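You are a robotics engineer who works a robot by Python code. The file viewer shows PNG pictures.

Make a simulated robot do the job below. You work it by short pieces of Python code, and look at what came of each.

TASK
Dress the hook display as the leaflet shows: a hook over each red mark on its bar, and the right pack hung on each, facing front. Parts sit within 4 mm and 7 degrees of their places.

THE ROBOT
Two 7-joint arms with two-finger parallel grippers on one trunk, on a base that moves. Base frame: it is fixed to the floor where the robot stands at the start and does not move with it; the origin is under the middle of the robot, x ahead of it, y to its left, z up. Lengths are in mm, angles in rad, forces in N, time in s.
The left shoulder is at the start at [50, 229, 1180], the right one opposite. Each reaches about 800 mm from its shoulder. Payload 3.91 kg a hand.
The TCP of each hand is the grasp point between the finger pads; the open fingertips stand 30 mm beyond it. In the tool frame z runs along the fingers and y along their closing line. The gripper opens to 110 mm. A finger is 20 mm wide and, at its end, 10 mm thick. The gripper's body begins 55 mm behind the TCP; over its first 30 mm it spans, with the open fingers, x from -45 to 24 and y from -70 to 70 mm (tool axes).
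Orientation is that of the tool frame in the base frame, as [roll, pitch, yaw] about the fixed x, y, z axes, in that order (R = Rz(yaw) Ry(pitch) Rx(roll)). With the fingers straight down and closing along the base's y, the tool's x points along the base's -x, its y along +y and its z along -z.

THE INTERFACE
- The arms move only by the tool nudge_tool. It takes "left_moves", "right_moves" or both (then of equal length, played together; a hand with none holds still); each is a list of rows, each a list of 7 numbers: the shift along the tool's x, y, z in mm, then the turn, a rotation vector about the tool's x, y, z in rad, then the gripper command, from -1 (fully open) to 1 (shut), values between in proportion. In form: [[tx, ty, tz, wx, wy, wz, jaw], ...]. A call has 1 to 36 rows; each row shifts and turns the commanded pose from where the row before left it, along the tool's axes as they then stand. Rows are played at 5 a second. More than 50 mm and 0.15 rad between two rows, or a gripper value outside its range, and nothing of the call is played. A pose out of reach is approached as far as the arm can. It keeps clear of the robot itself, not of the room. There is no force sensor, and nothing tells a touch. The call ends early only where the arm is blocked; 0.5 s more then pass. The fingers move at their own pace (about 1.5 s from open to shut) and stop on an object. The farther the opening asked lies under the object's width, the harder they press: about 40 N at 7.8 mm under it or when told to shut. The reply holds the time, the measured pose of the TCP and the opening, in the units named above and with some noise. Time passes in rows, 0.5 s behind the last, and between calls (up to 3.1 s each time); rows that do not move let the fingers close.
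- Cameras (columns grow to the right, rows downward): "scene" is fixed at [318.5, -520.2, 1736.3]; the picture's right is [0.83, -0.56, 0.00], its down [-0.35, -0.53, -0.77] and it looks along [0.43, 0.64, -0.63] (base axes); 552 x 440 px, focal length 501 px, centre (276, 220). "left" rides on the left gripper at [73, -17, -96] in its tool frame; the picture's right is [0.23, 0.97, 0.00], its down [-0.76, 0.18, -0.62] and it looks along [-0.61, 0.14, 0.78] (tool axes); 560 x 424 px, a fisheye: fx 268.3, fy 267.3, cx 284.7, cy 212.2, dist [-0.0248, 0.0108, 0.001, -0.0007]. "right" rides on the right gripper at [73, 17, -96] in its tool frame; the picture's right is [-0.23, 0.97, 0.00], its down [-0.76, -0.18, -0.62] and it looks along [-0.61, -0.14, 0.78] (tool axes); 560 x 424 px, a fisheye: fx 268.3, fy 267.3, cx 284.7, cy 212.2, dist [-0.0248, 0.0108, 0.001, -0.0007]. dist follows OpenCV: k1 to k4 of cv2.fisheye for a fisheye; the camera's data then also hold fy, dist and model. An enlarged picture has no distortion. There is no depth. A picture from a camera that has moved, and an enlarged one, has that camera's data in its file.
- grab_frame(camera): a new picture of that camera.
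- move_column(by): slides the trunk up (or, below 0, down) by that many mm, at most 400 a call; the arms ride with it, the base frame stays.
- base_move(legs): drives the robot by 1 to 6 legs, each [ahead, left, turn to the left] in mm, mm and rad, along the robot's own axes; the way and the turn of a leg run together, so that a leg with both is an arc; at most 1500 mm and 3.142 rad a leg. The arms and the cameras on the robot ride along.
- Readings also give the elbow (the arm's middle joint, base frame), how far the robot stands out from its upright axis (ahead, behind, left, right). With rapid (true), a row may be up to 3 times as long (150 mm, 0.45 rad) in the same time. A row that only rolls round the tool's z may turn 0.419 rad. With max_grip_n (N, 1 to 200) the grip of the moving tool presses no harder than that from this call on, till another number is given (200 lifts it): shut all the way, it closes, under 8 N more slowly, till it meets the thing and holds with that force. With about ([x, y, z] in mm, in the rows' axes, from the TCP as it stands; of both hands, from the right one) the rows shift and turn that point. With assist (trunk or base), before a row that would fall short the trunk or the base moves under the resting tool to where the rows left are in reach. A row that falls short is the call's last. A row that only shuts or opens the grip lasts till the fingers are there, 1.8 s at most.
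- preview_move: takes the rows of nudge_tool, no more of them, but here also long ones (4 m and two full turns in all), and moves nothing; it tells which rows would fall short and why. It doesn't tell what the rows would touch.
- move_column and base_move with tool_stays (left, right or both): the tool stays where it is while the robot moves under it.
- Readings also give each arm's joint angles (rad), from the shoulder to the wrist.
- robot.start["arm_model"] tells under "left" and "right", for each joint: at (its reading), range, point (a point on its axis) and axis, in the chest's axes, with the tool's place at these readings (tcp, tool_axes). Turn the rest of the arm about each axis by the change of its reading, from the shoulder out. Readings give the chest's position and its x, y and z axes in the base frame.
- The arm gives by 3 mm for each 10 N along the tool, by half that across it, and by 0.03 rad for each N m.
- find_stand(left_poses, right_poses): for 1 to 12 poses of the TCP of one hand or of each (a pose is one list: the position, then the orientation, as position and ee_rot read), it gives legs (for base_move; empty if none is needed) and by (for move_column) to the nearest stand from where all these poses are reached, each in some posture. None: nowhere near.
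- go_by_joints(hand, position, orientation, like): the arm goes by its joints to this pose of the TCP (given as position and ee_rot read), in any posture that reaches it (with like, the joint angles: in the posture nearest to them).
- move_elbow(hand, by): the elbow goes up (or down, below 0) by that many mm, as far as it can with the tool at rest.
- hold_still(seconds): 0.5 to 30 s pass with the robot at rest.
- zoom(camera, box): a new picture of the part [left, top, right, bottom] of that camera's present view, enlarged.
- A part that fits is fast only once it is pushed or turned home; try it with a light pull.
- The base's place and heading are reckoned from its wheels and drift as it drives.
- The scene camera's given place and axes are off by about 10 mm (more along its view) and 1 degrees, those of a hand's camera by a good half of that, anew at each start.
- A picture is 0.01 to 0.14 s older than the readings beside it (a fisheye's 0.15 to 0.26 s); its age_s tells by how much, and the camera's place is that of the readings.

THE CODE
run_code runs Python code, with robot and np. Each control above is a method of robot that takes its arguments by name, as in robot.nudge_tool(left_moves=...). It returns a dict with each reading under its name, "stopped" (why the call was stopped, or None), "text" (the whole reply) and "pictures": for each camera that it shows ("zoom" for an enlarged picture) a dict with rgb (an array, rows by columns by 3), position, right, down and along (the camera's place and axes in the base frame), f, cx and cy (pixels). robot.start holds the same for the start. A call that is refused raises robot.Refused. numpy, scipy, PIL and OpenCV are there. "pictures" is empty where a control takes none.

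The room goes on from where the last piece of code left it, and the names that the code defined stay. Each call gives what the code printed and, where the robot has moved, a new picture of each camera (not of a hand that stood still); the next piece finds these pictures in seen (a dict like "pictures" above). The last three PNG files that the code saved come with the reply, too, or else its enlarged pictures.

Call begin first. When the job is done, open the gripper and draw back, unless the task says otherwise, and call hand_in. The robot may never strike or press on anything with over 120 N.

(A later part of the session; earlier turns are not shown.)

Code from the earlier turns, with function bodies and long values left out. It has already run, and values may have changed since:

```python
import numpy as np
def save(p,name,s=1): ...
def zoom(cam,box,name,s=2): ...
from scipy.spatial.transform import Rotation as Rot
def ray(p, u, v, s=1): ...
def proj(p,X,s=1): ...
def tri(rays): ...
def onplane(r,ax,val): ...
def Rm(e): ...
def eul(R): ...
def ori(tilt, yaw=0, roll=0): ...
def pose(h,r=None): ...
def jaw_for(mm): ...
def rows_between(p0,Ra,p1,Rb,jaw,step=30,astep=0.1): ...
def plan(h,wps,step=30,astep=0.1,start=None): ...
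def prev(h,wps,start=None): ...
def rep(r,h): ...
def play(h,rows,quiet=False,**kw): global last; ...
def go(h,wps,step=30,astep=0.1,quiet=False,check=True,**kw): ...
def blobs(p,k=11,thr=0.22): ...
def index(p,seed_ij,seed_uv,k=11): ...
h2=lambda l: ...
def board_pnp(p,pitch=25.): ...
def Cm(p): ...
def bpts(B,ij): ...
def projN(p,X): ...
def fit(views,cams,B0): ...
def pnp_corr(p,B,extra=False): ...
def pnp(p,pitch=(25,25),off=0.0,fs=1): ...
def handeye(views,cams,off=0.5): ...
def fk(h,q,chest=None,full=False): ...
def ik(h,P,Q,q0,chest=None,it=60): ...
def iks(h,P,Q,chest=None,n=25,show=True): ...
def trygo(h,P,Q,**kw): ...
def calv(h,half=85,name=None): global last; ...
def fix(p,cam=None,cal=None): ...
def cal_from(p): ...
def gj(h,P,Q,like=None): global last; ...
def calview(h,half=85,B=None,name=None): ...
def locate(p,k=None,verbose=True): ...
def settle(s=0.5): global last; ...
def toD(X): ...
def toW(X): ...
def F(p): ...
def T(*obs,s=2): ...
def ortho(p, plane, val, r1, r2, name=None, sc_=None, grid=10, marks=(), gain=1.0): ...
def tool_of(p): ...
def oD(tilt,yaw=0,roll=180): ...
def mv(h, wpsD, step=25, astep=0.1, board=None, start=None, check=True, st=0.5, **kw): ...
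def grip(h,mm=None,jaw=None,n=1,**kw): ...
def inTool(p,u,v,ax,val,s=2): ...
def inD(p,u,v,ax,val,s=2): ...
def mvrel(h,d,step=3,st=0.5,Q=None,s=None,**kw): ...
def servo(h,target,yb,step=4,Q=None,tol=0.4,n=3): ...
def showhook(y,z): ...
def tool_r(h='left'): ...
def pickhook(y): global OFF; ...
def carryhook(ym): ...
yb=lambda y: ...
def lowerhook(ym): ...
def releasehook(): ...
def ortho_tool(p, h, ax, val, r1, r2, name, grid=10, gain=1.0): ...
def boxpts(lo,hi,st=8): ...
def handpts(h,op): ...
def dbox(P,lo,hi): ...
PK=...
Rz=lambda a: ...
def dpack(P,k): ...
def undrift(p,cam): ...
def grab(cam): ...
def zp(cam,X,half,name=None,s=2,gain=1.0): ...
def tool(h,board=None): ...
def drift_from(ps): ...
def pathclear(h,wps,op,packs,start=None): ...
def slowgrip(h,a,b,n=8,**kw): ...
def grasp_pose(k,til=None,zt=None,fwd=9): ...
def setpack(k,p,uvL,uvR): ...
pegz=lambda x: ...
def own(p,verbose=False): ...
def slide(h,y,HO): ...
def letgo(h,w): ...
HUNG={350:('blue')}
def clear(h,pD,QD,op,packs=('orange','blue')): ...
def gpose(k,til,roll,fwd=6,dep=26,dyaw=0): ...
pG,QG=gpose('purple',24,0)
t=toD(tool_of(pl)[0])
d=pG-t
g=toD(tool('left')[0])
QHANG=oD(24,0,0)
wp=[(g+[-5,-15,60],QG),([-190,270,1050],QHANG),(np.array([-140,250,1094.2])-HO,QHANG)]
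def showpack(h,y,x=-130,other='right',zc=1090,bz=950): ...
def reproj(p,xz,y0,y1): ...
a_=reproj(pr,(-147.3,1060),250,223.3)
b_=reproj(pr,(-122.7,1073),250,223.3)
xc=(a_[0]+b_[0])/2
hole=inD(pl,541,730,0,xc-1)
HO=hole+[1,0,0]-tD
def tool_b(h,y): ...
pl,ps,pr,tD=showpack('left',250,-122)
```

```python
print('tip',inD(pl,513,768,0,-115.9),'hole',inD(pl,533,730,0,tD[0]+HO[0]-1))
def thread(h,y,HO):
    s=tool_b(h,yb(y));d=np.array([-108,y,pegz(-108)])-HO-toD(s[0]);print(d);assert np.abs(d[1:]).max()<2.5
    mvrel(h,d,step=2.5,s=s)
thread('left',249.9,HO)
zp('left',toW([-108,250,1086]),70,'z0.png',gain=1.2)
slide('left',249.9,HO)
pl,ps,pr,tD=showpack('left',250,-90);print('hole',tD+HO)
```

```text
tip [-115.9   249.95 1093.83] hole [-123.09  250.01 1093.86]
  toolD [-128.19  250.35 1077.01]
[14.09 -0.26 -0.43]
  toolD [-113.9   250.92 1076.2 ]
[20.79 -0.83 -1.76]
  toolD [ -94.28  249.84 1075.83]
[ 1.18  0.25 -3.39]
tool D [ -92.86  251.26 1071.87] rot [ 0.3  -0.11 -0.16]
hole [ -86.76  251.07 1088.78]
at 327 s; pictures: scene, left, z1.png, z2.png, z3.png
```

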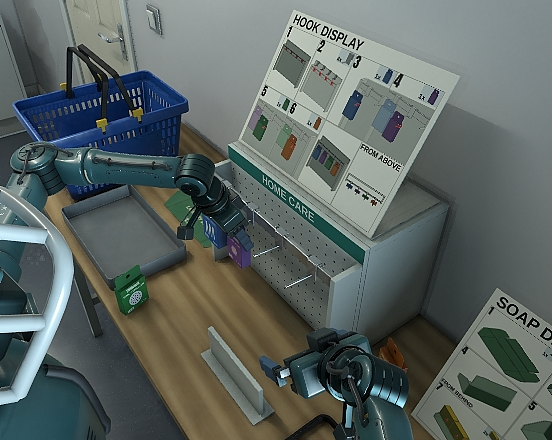

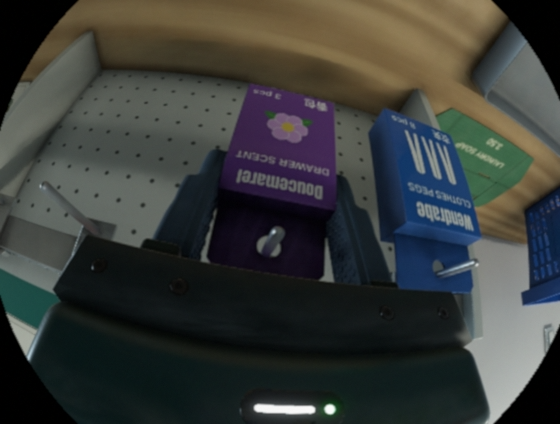

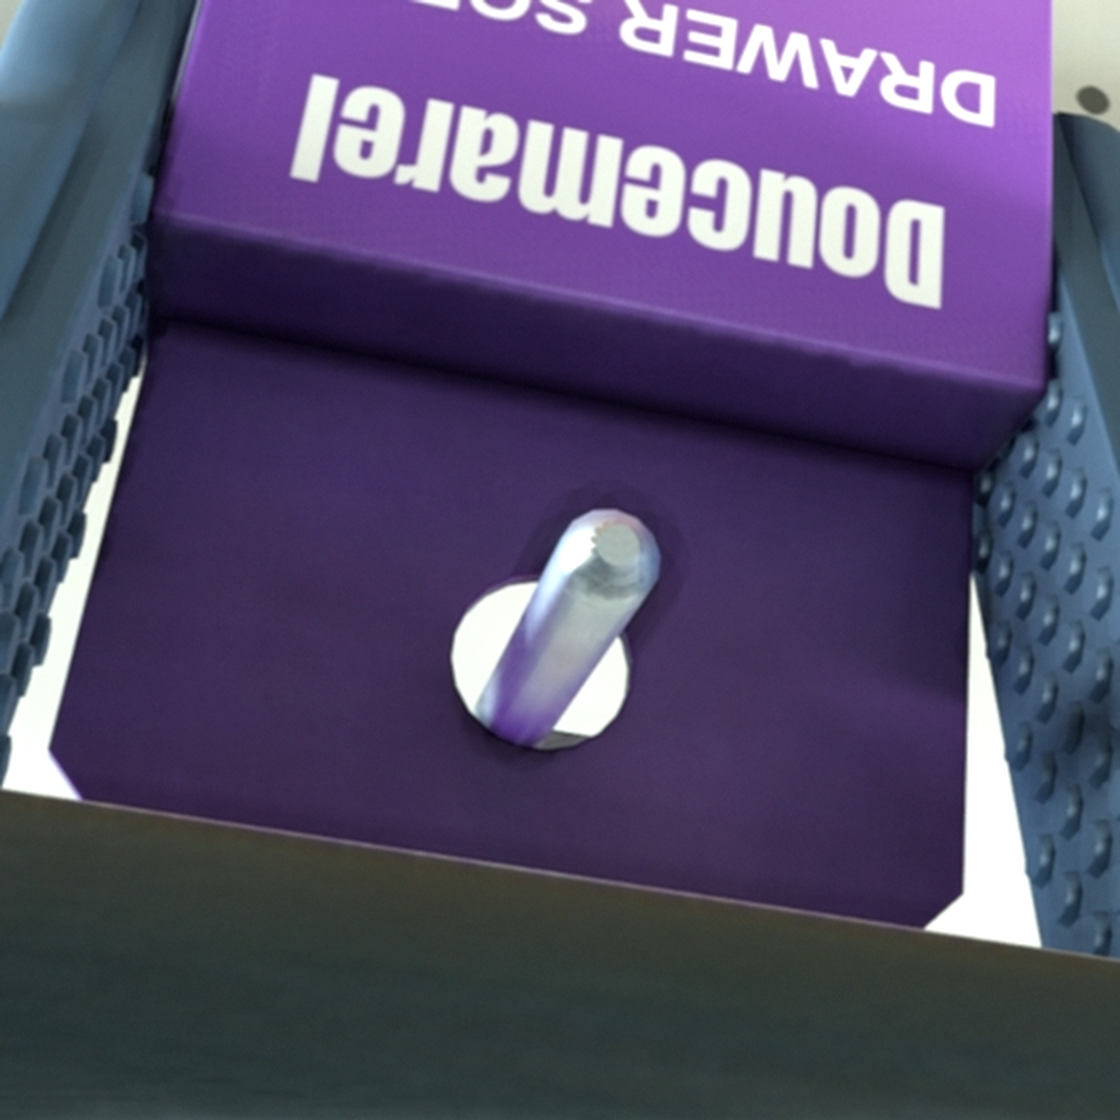

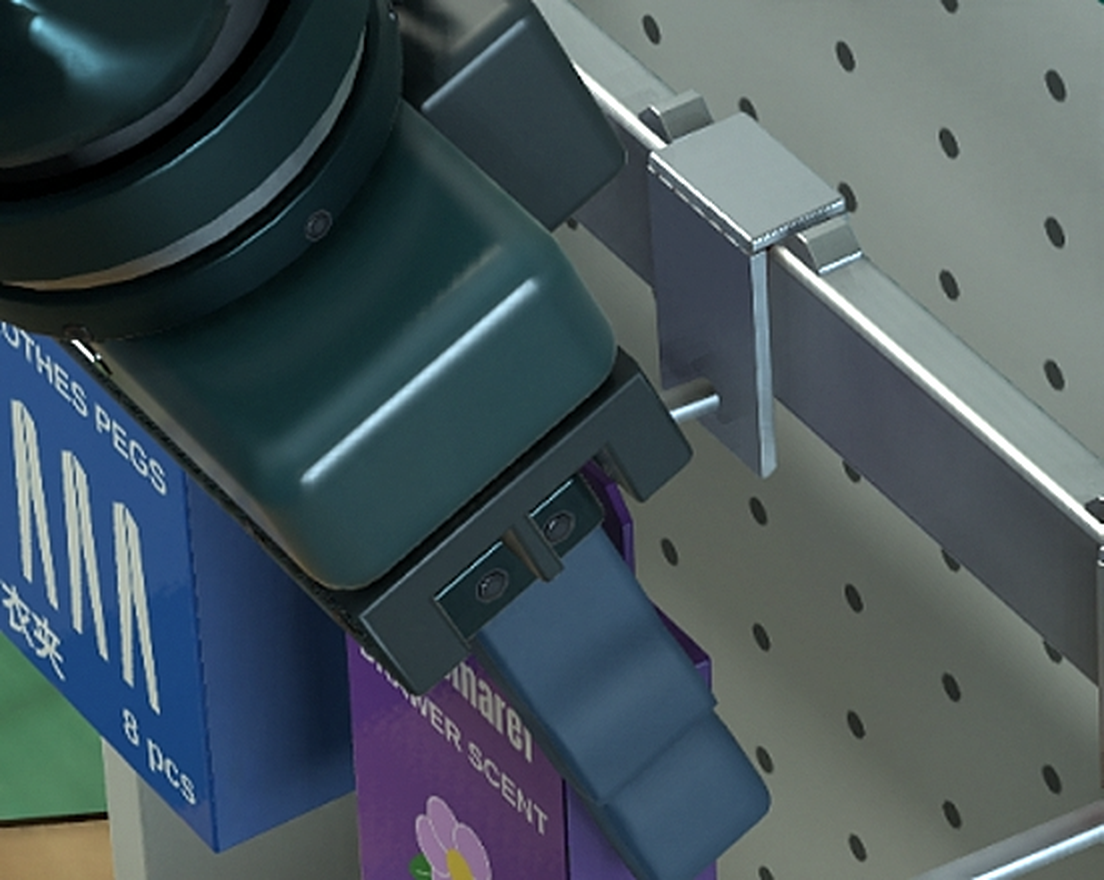

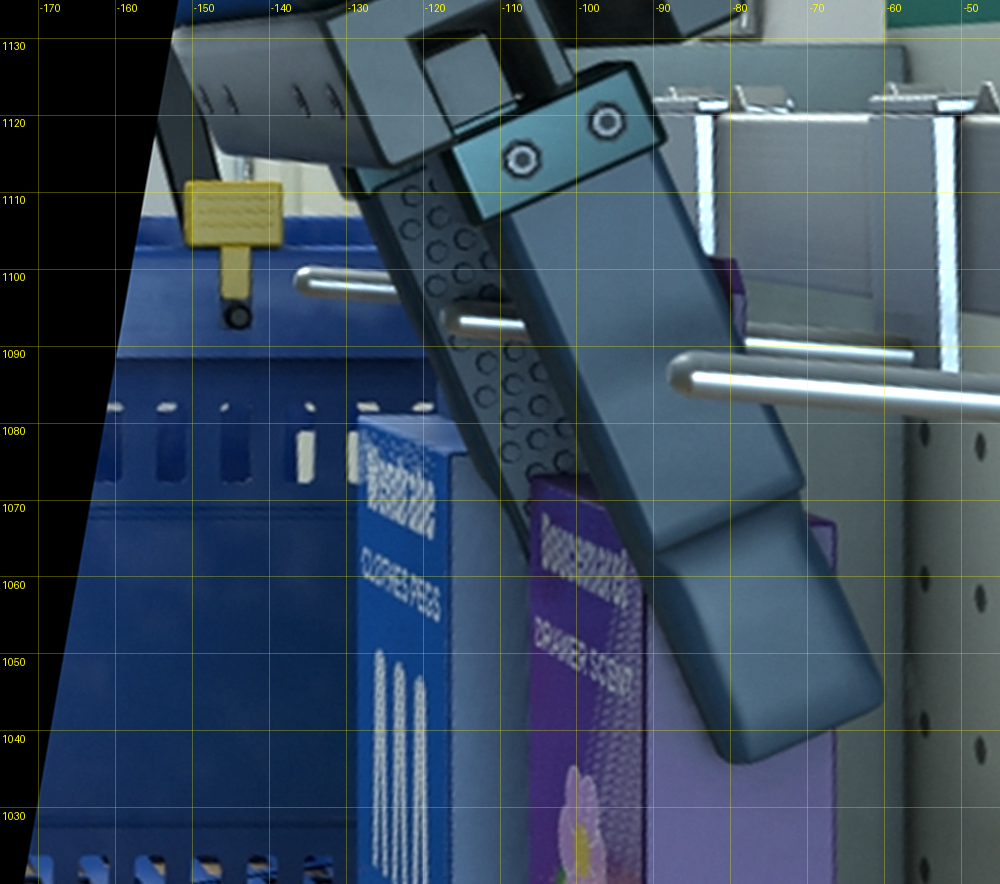

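```python
mvrel('left',[0,-1.0,0]);tool_b('left',yb(250))
letgo('left',55)
HUNG[250]='purple'
def checkpack(h,y,k,other='right'):
    pb=zp(h,toW([0,yb(y)-(40 if h=='left' else -40),950]),95);own(pb)
    pl=zp(h,toW([-95,y,1050]),75,gain=1.3);pl['own']=pb['own']
    ortho(pl,'x',-87-PK[k]['t']/2,(y-60,y+60),(970,1110),'z1.png',gain=1.3)
    ps=zp('scene',toW([-90,y,1060]),40,'z2.png',gain=1.3)
    pr2=zp(other,toW([0,120 if other=='right' else 200,950]),45);own(pr2)
    pr=zp(other,toW([-90,y,1050]),50);pr['own']=pr2['own'];ortho(pr,'y',y+(-1 if other=='right' else 1)*PK[k]['w']/2,(-150,-40),(970,1130),'z3.png',gain=1.3)
    return pl,ps,pr
pl,ps,pr=checkpack('left',250,'purple')
```

```text
toolD [ -92.68  249.88 1071.68]
left opening 57.6 None
left opening 68.0 None
at 335 s; pictures: scene, left, z1.png, z2.png, z3.png
```

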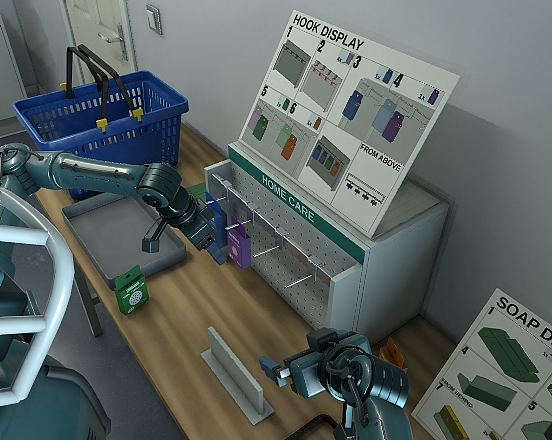

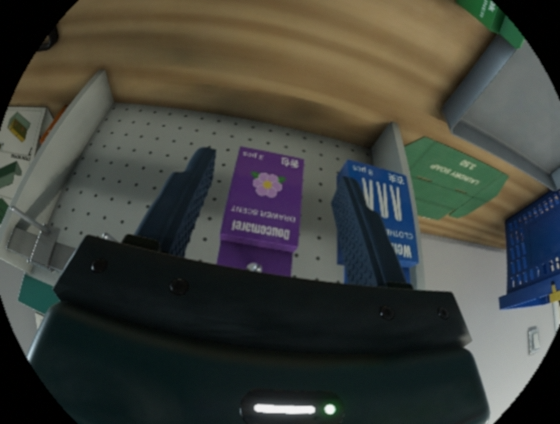

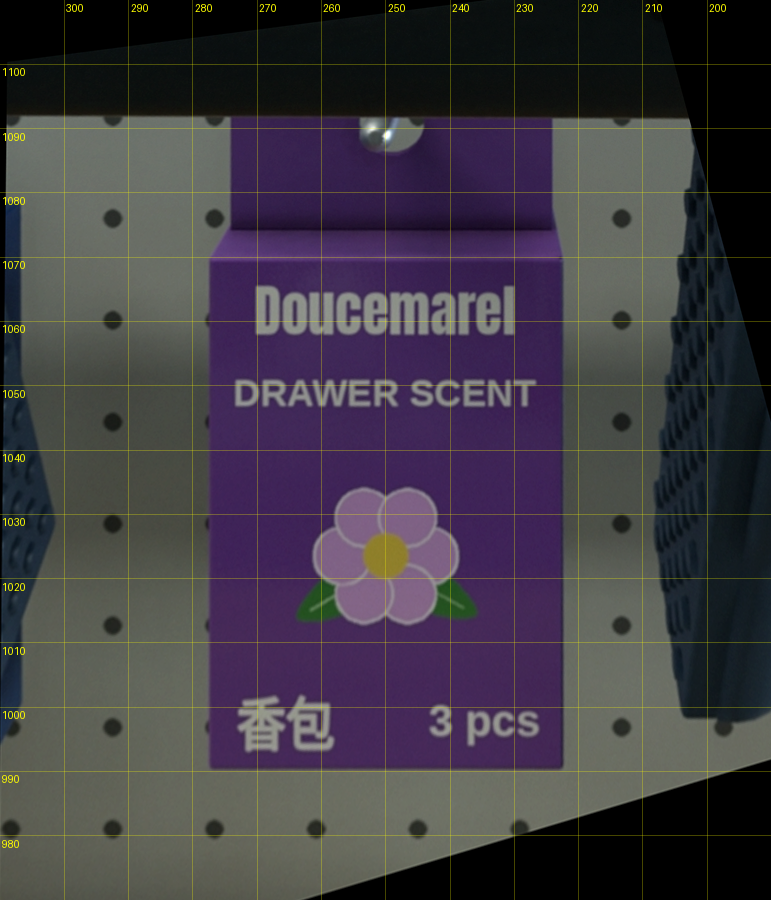

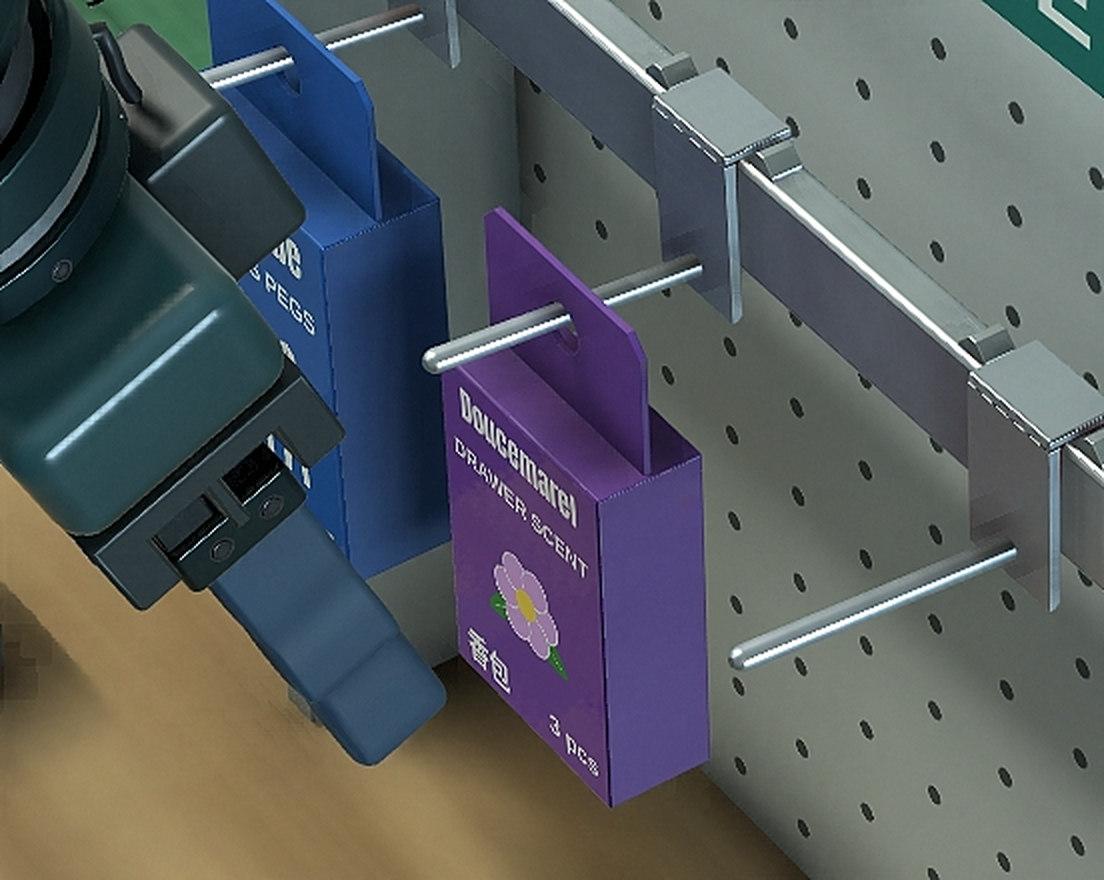

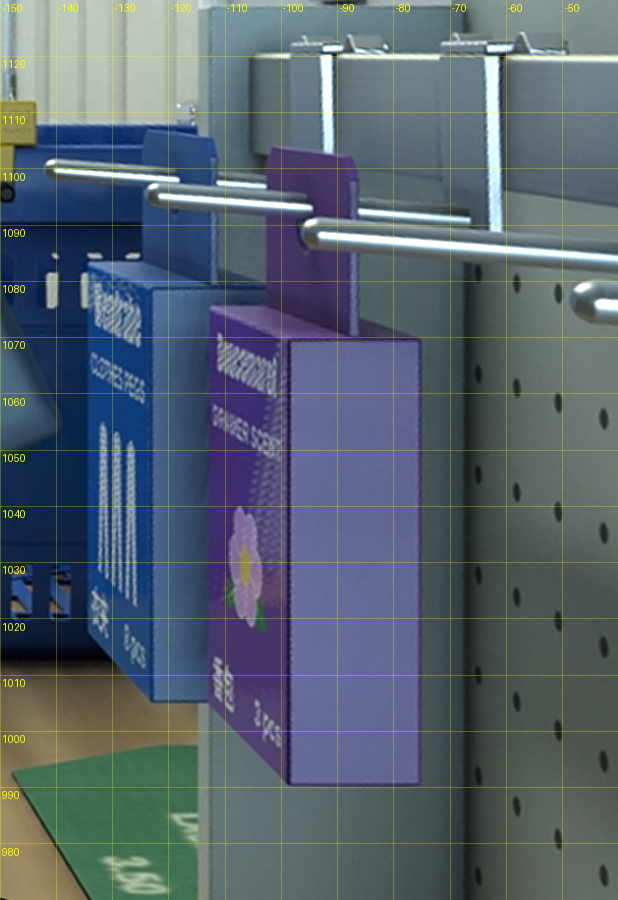

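```python
PK['green'].update(c=[-293.2,395.2],yaw=105.7,w=68.5)
grip('left',92)
pG,QG=gpose('green',22,0)
back=-Rz(105.7)[:,0]
wp=[([-200,280,1085],oD(24,0,0)),([-240,350,1070],oD(22,55,0)),(pG+back*15+[0,0,110],QG),(pG+back*12+[0,0,62],QG)]
assert pathclear('left',wp,92,('green',))>10
iks('left',toW(pG),QG,None,12)
mv('left',wp)
pl=zp('left',toW([-293,395,920]),85,'z1.png',gain=1.3)
ps=zp('scene',toW([-290,390,940]),55,'z2.png',gain=1.3)
```

```text
left opening 92.0 None
clearance {'plinth': 139, 'soap': 443, 'wall': 371, 'table': 108, 'green': 15, 'rack': 122, 'pegs': 48, 'tray': 81, 'hung': 41}
   [ 1.31  1.44 -1.57  2.16 -1.92  1.72 -0.49] margin 0.29 elbow [ 265.  445. 1164.]
   [ 1.15  1.43 -1.39  2.16  1.2  -1.74  2.64] margin 0.27 elbow [ 263.  444. 1158.]
   [ 0.55 -0.36  0.74  2.16  2.05  1.92 -2.49] margin 0.04 elbow [372.  42. 937.]
   [ 0.57 -0.38  0.76  2.16 -1.11 -1.89  0.64] margin 0.02 elbow [375.  37. 942.]
left t 341.7 D [-291.6  380.   990.4] err [-3.1  1.4  0.6] rot deg [ 0.01 -0.19  0.07] open 92.0 q [ 1.7   1.42 -1.77  2.19  1.37 -1.85  2.66] elbow [ 270.  445. 1188.]
at 342 s; pictures: scene, left, z1.png, z2.png
```

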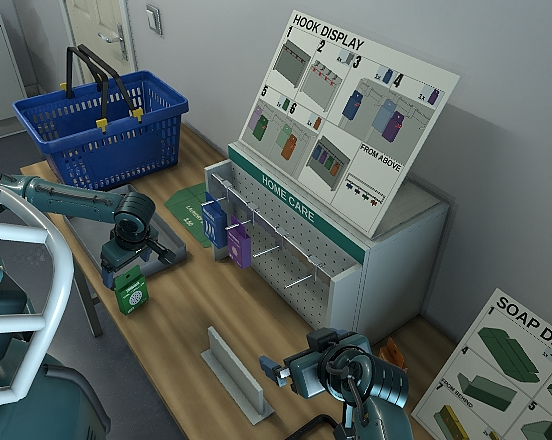

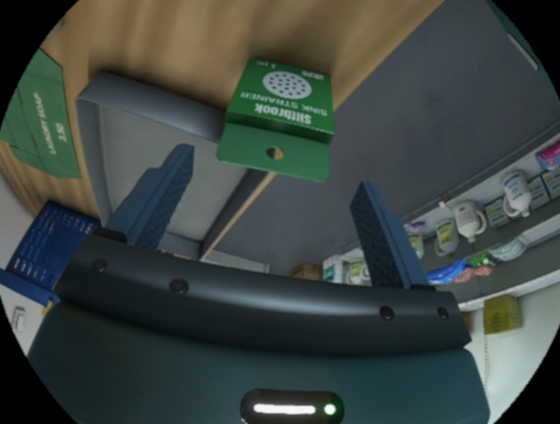

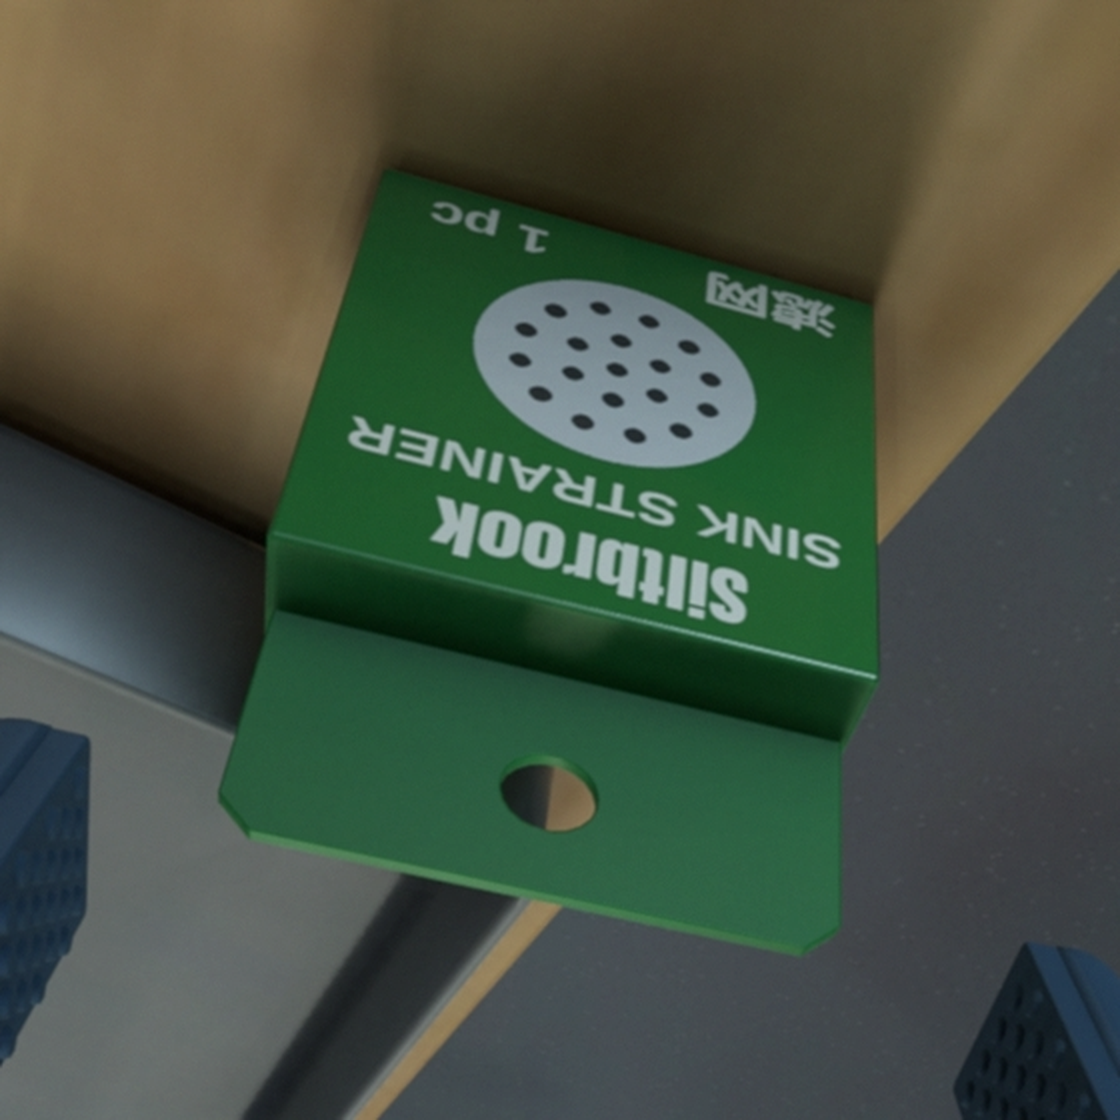

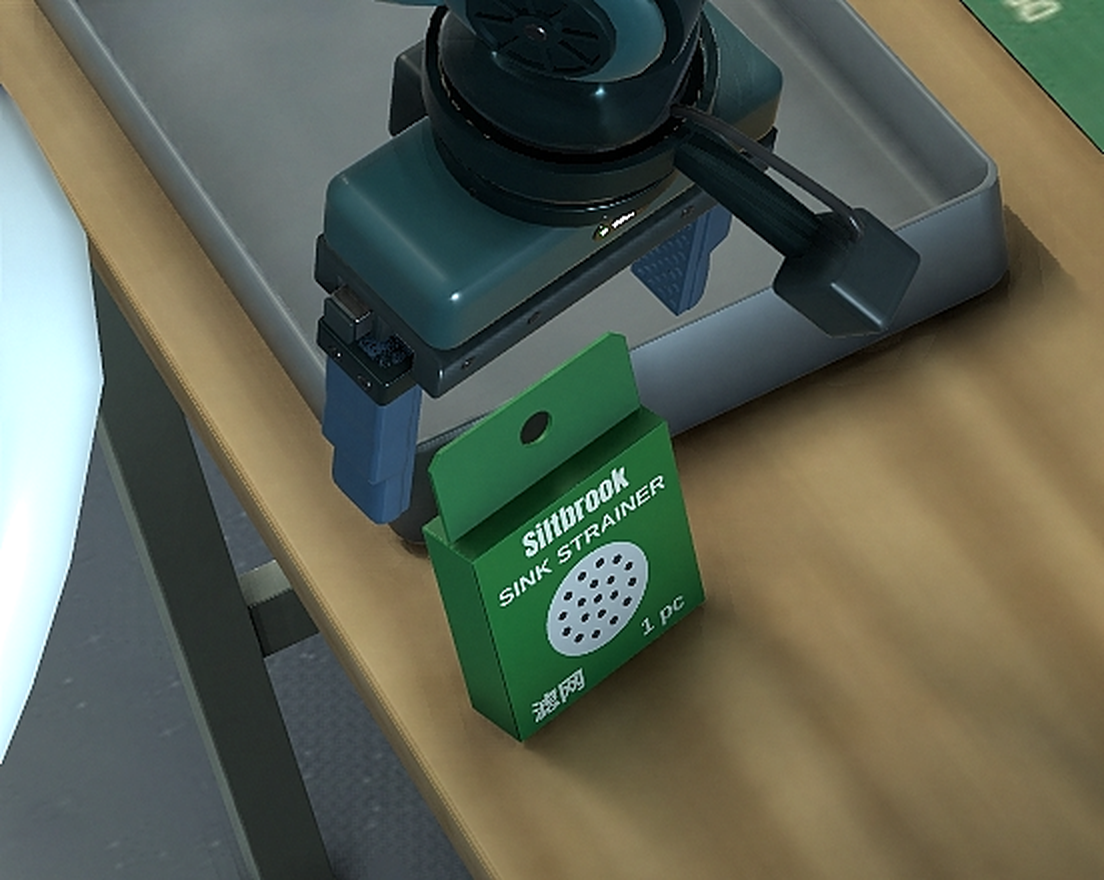

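```python
print(T((pl,877,680),(ps,473,561)),T((pl,272,531),(ps,667,420)),'hole',T((pl,549,793),(ps,536,427)))
PK['green']['h']=75.3
setpack('green',pl,(877,680),(272,531))
pG,QG=gpose('green',22,0,fwd=5)
wp=[(pG+back*3+[0,0,25],QG),(pG,QG)]
assert pathclear('left',wp,92,('green',))>6
mv('left',wp[:1],step=10);mv('left',wp[1:],step=6)
pl=zp('left',toW([-293,395,915]),120,'z1.png',gain=1.3)
```

```text
(array([-322.98,  375.35,  925.2 ]), [0.4, 0.4]) (array([-256.6 ,  393.2 ,  926.33]), [0.35, 0.35]) hole (array([-292.65,  394.78,  943.49]), [0.41, 0.41])
green width 68.76713591882127 yaw 105.89339109167142 centre [-292.48  394.32  925.3 ] was [-293.2, 395.2] 105.7
clearance {'plinth': 214, 'soap': 528, 'wall': 446, 'table': 46, 'green': 11, 'rack': 111, 'pegs': 98, 'tray': 27, 'hung': 115}
left t 343.4 D [-288.   382.9  950.9] err [ 1.9 -2.6 -1.3] rot deg [-0.02 -0.17 -0.2 ] open 92.0 q [ 1.61  1.41 -1.81  2.16  1.29 -1.74  2.66] elbow [ 272.  444. 1181.]
left t 345.3 D [-291.2  388.6  927. ] err [-0.4  0.2 -0.2] rot deg [ 0.02  0.22 -0.16] open 92.0 q [ 1.56  1.41 -1.84  2.14  1.24 -1.68  2.67] elbow [ 273.  442. 1178.]
at 345 s; pictures: scene, left, z1.png
```

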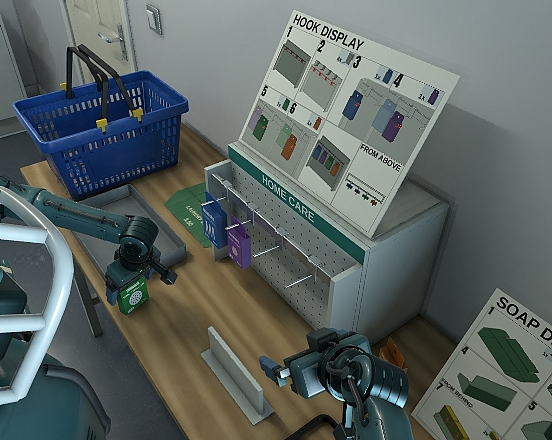

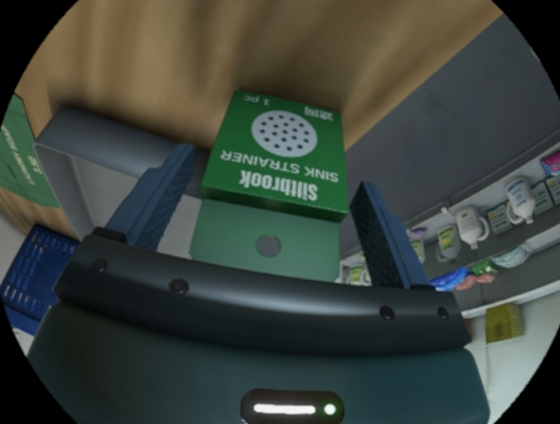

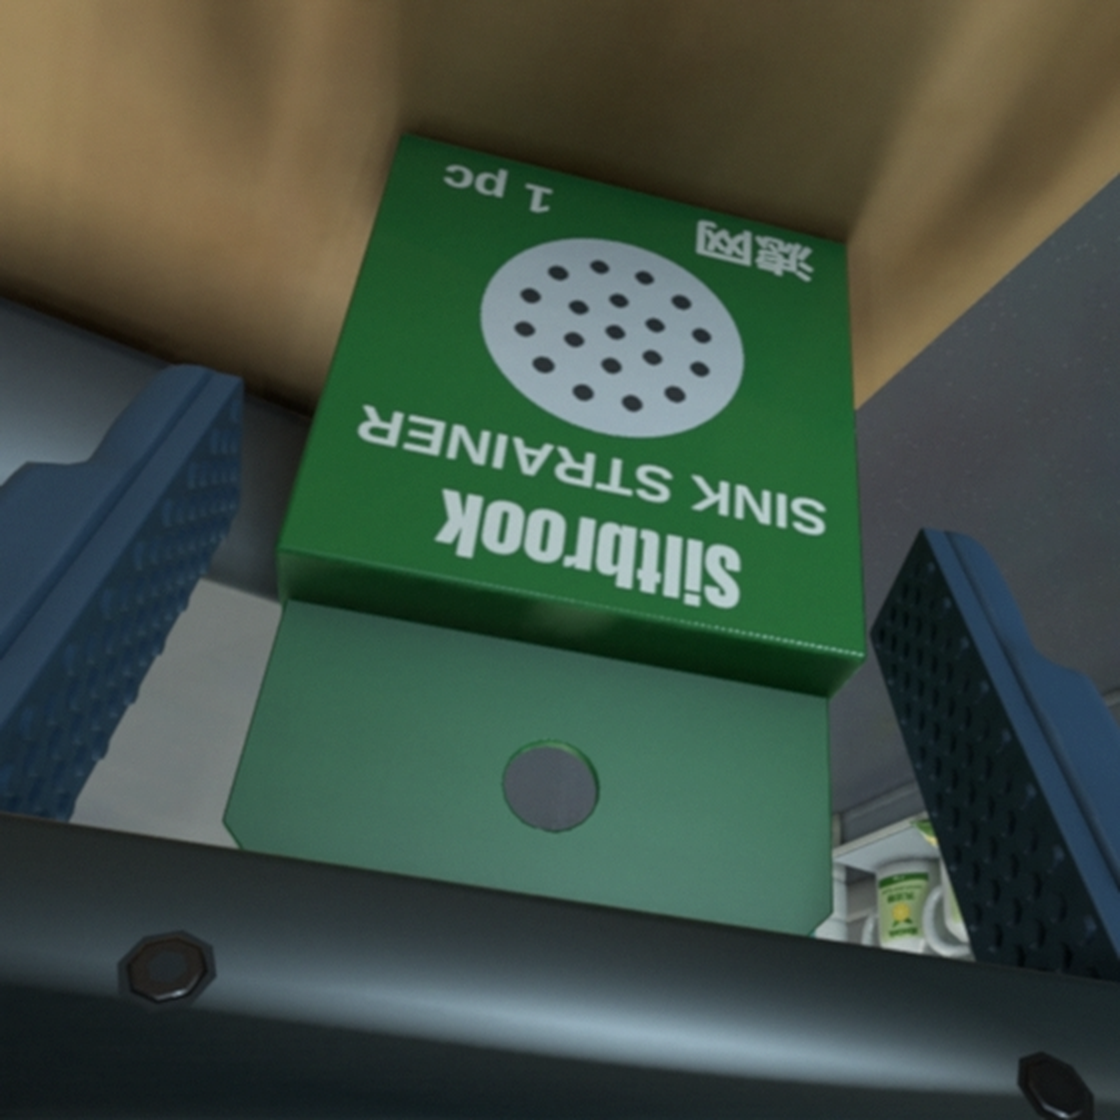

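```python
setpack('green',pl,(865,656),(279,549))
t=toD(tool_of(pl)[0]);dl=(np.r_[PK['green']['c'],0]-t)@Rz(PK['green']['yaw']);print(dl)
assert abs(dl[1])<1.5
slowgrip('left',92,62,8,max_grip_n=22);grip('left',jaw=1.0,n=2);settle()
g=toD(tool('left')[0]);print(g)
HO=np.array([dl[0],0,943.6-t[2]]);print(HO)
mvrel('left',[0,0,25],step=5,st=0)
QHANG=oD(22,0,0)
wp=[(g+[10,-15,100],QG),([-235,300,1060],oD(22,55,0)),([-200,180,1075],QHANG),(np.array([-140,150,1094.4])-HO,QHANG)]
assert pathclear('left',wp,70,())>10
mv('left',wp,step=20)
pl,ps,pr,tD=showpack('left',150,-140)
```

```text
green width 68.44225714031415 yaw 107.03321651249303 centre [-292.06  393.82  925.3 ] was [-292.48  394.32] 105.89339109167142
[   5.28   -0.7  -926.96]
left opening 68.3 None
left opening 67.9 None
[-291.28  388.54  927.  ]
[ 5.28  0.   16.64]
clearance {'plinth': 125, 'soap': 362, 'wall': 357, 'table': 70, 'rack': 103, 'pegs': 37, 'tray': 45, 'hung': 38}
left t 356.1 D [-142.1  151.3 1078.9] err [3.2 1.3 1.1] rot deg [ 0.15 -0.03  0.43] open 67.9 q [ 1.79  0.83 -1.59  1.96  1.4  -1.51  1.2 ] elbow [ 423.  358. 1227.]
tool D [-143.6   151.75 1078.97] rot [ 0.2  -0.04  0.46]
at 356 s; pictures: scene, left, z1.png, z2.png, z3.png
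```

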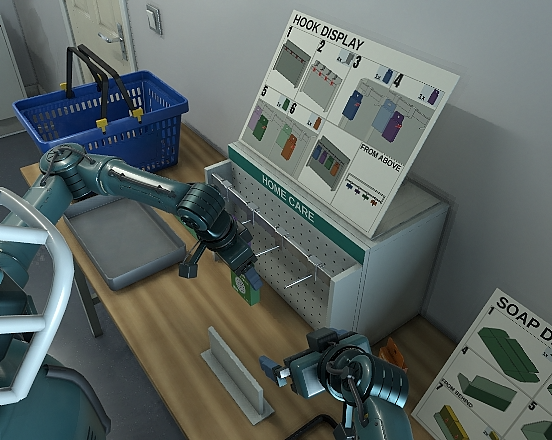

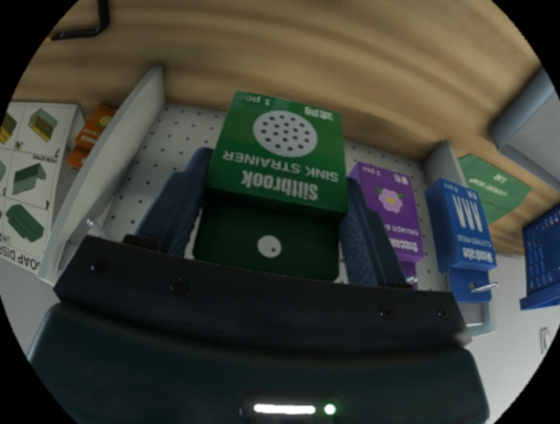

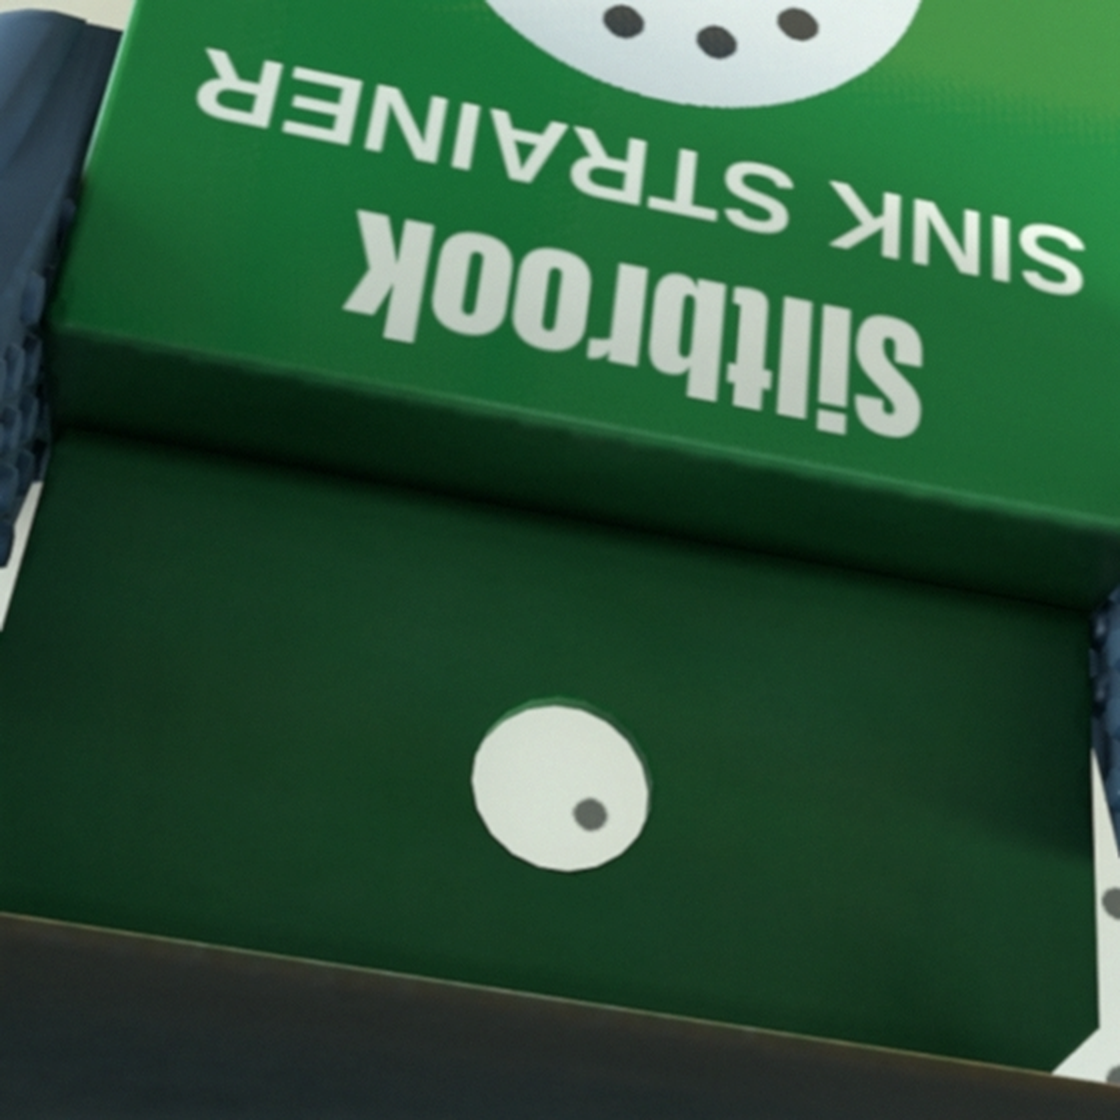

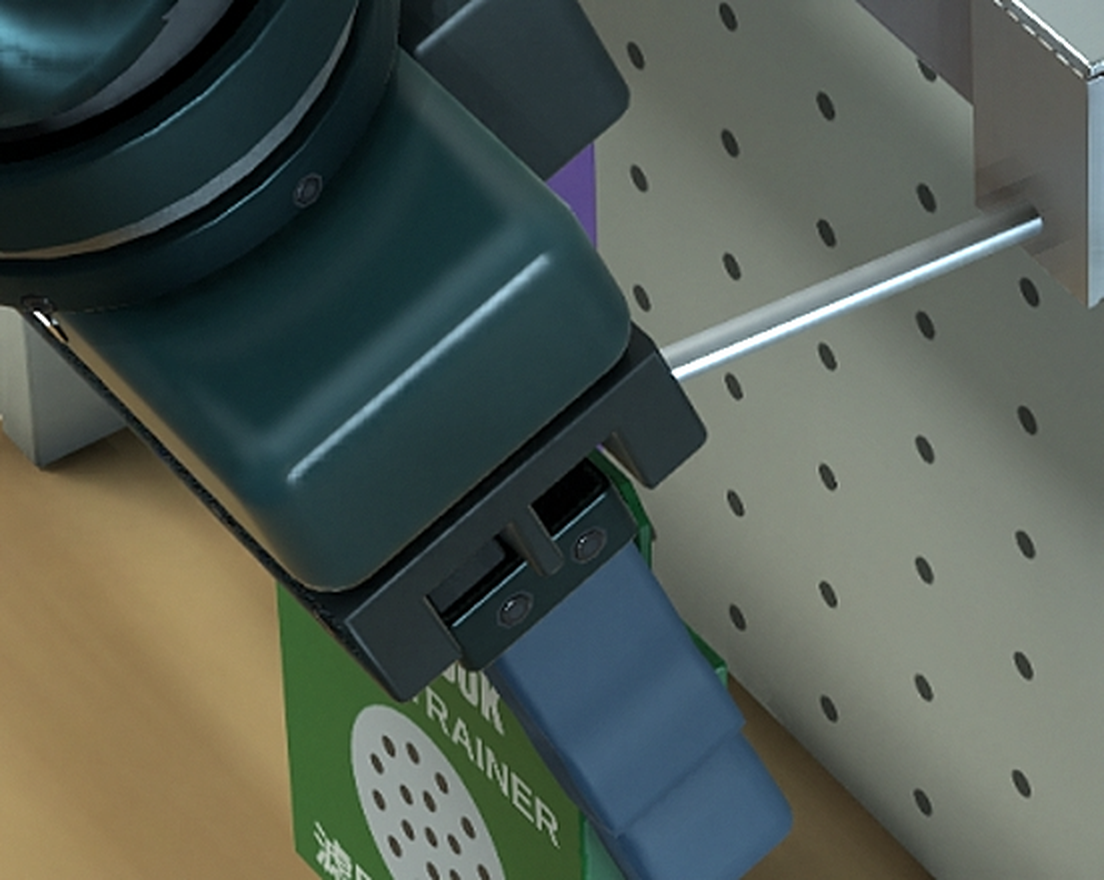

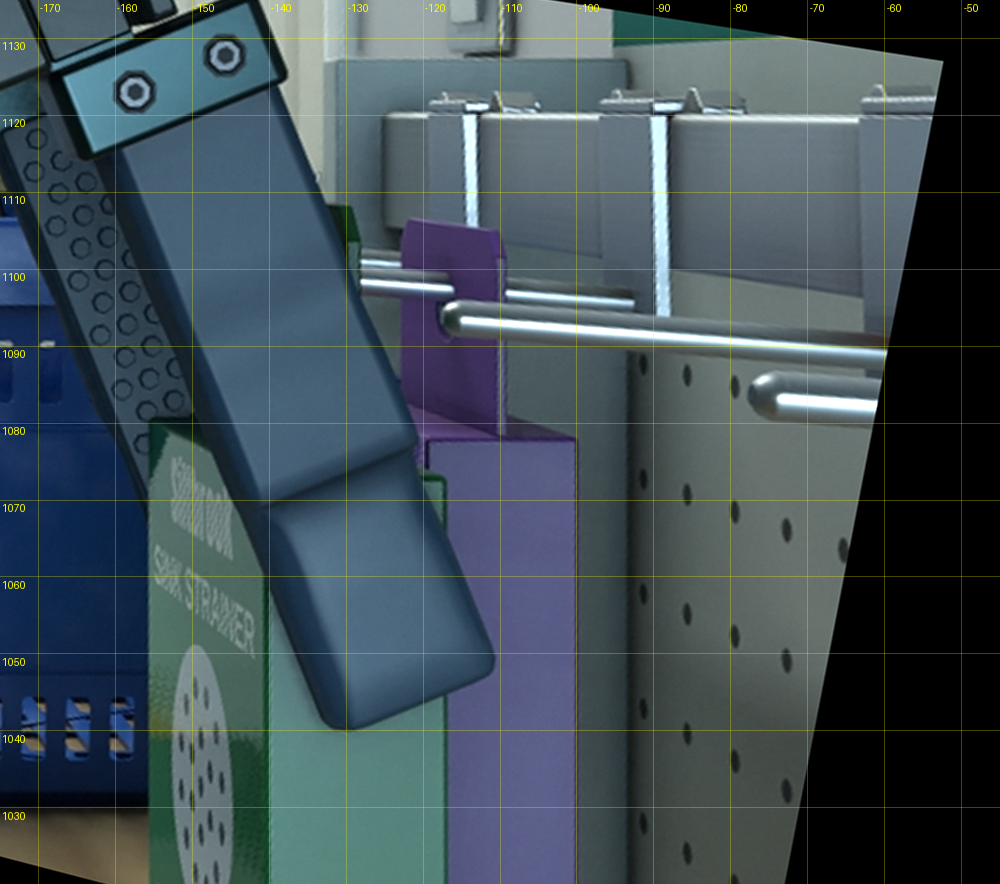

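```python
ys=tD[1]-34.3
a_=reproj(pr,(-140.3,1050),150,ys);b_=reproj(pr,(-116.9,1072.8),150,ys);xc=(a_[0]+b_[0])/2;print(a_,b_,xc)
hole=inD(pl,562,785,0,xc-1);print('hole',hole)
HO=hole+[1,0,0]-tD;HO[2]=(HO[2]+b_[2]+18.5-tD[2])/2;print(HO)
servo('left',np.array([-122,149.9,1094.0])-HO,yb(150),step=5,Q=QHANG,n=2)
pl,ps,pr,tD=showpack('left',150,-122)
```

```text
[-147.92  117.45 1056.25] [-126.57  117.45 1077.05] -137.2473400892472
hole [-138.25  151.7  1095.5 ]
[ 6.35 -0.05 16.56]
  toolD [-143.62  151.76 1078.97]
  toolD [-128.4   150.02 1077.14]
tool D [-128.44  150.04 1077.15] rot [-0.23  0.22 -0.06]
at 358 s; pictures: scene, left, z1.png, z2.png, z3.png
```

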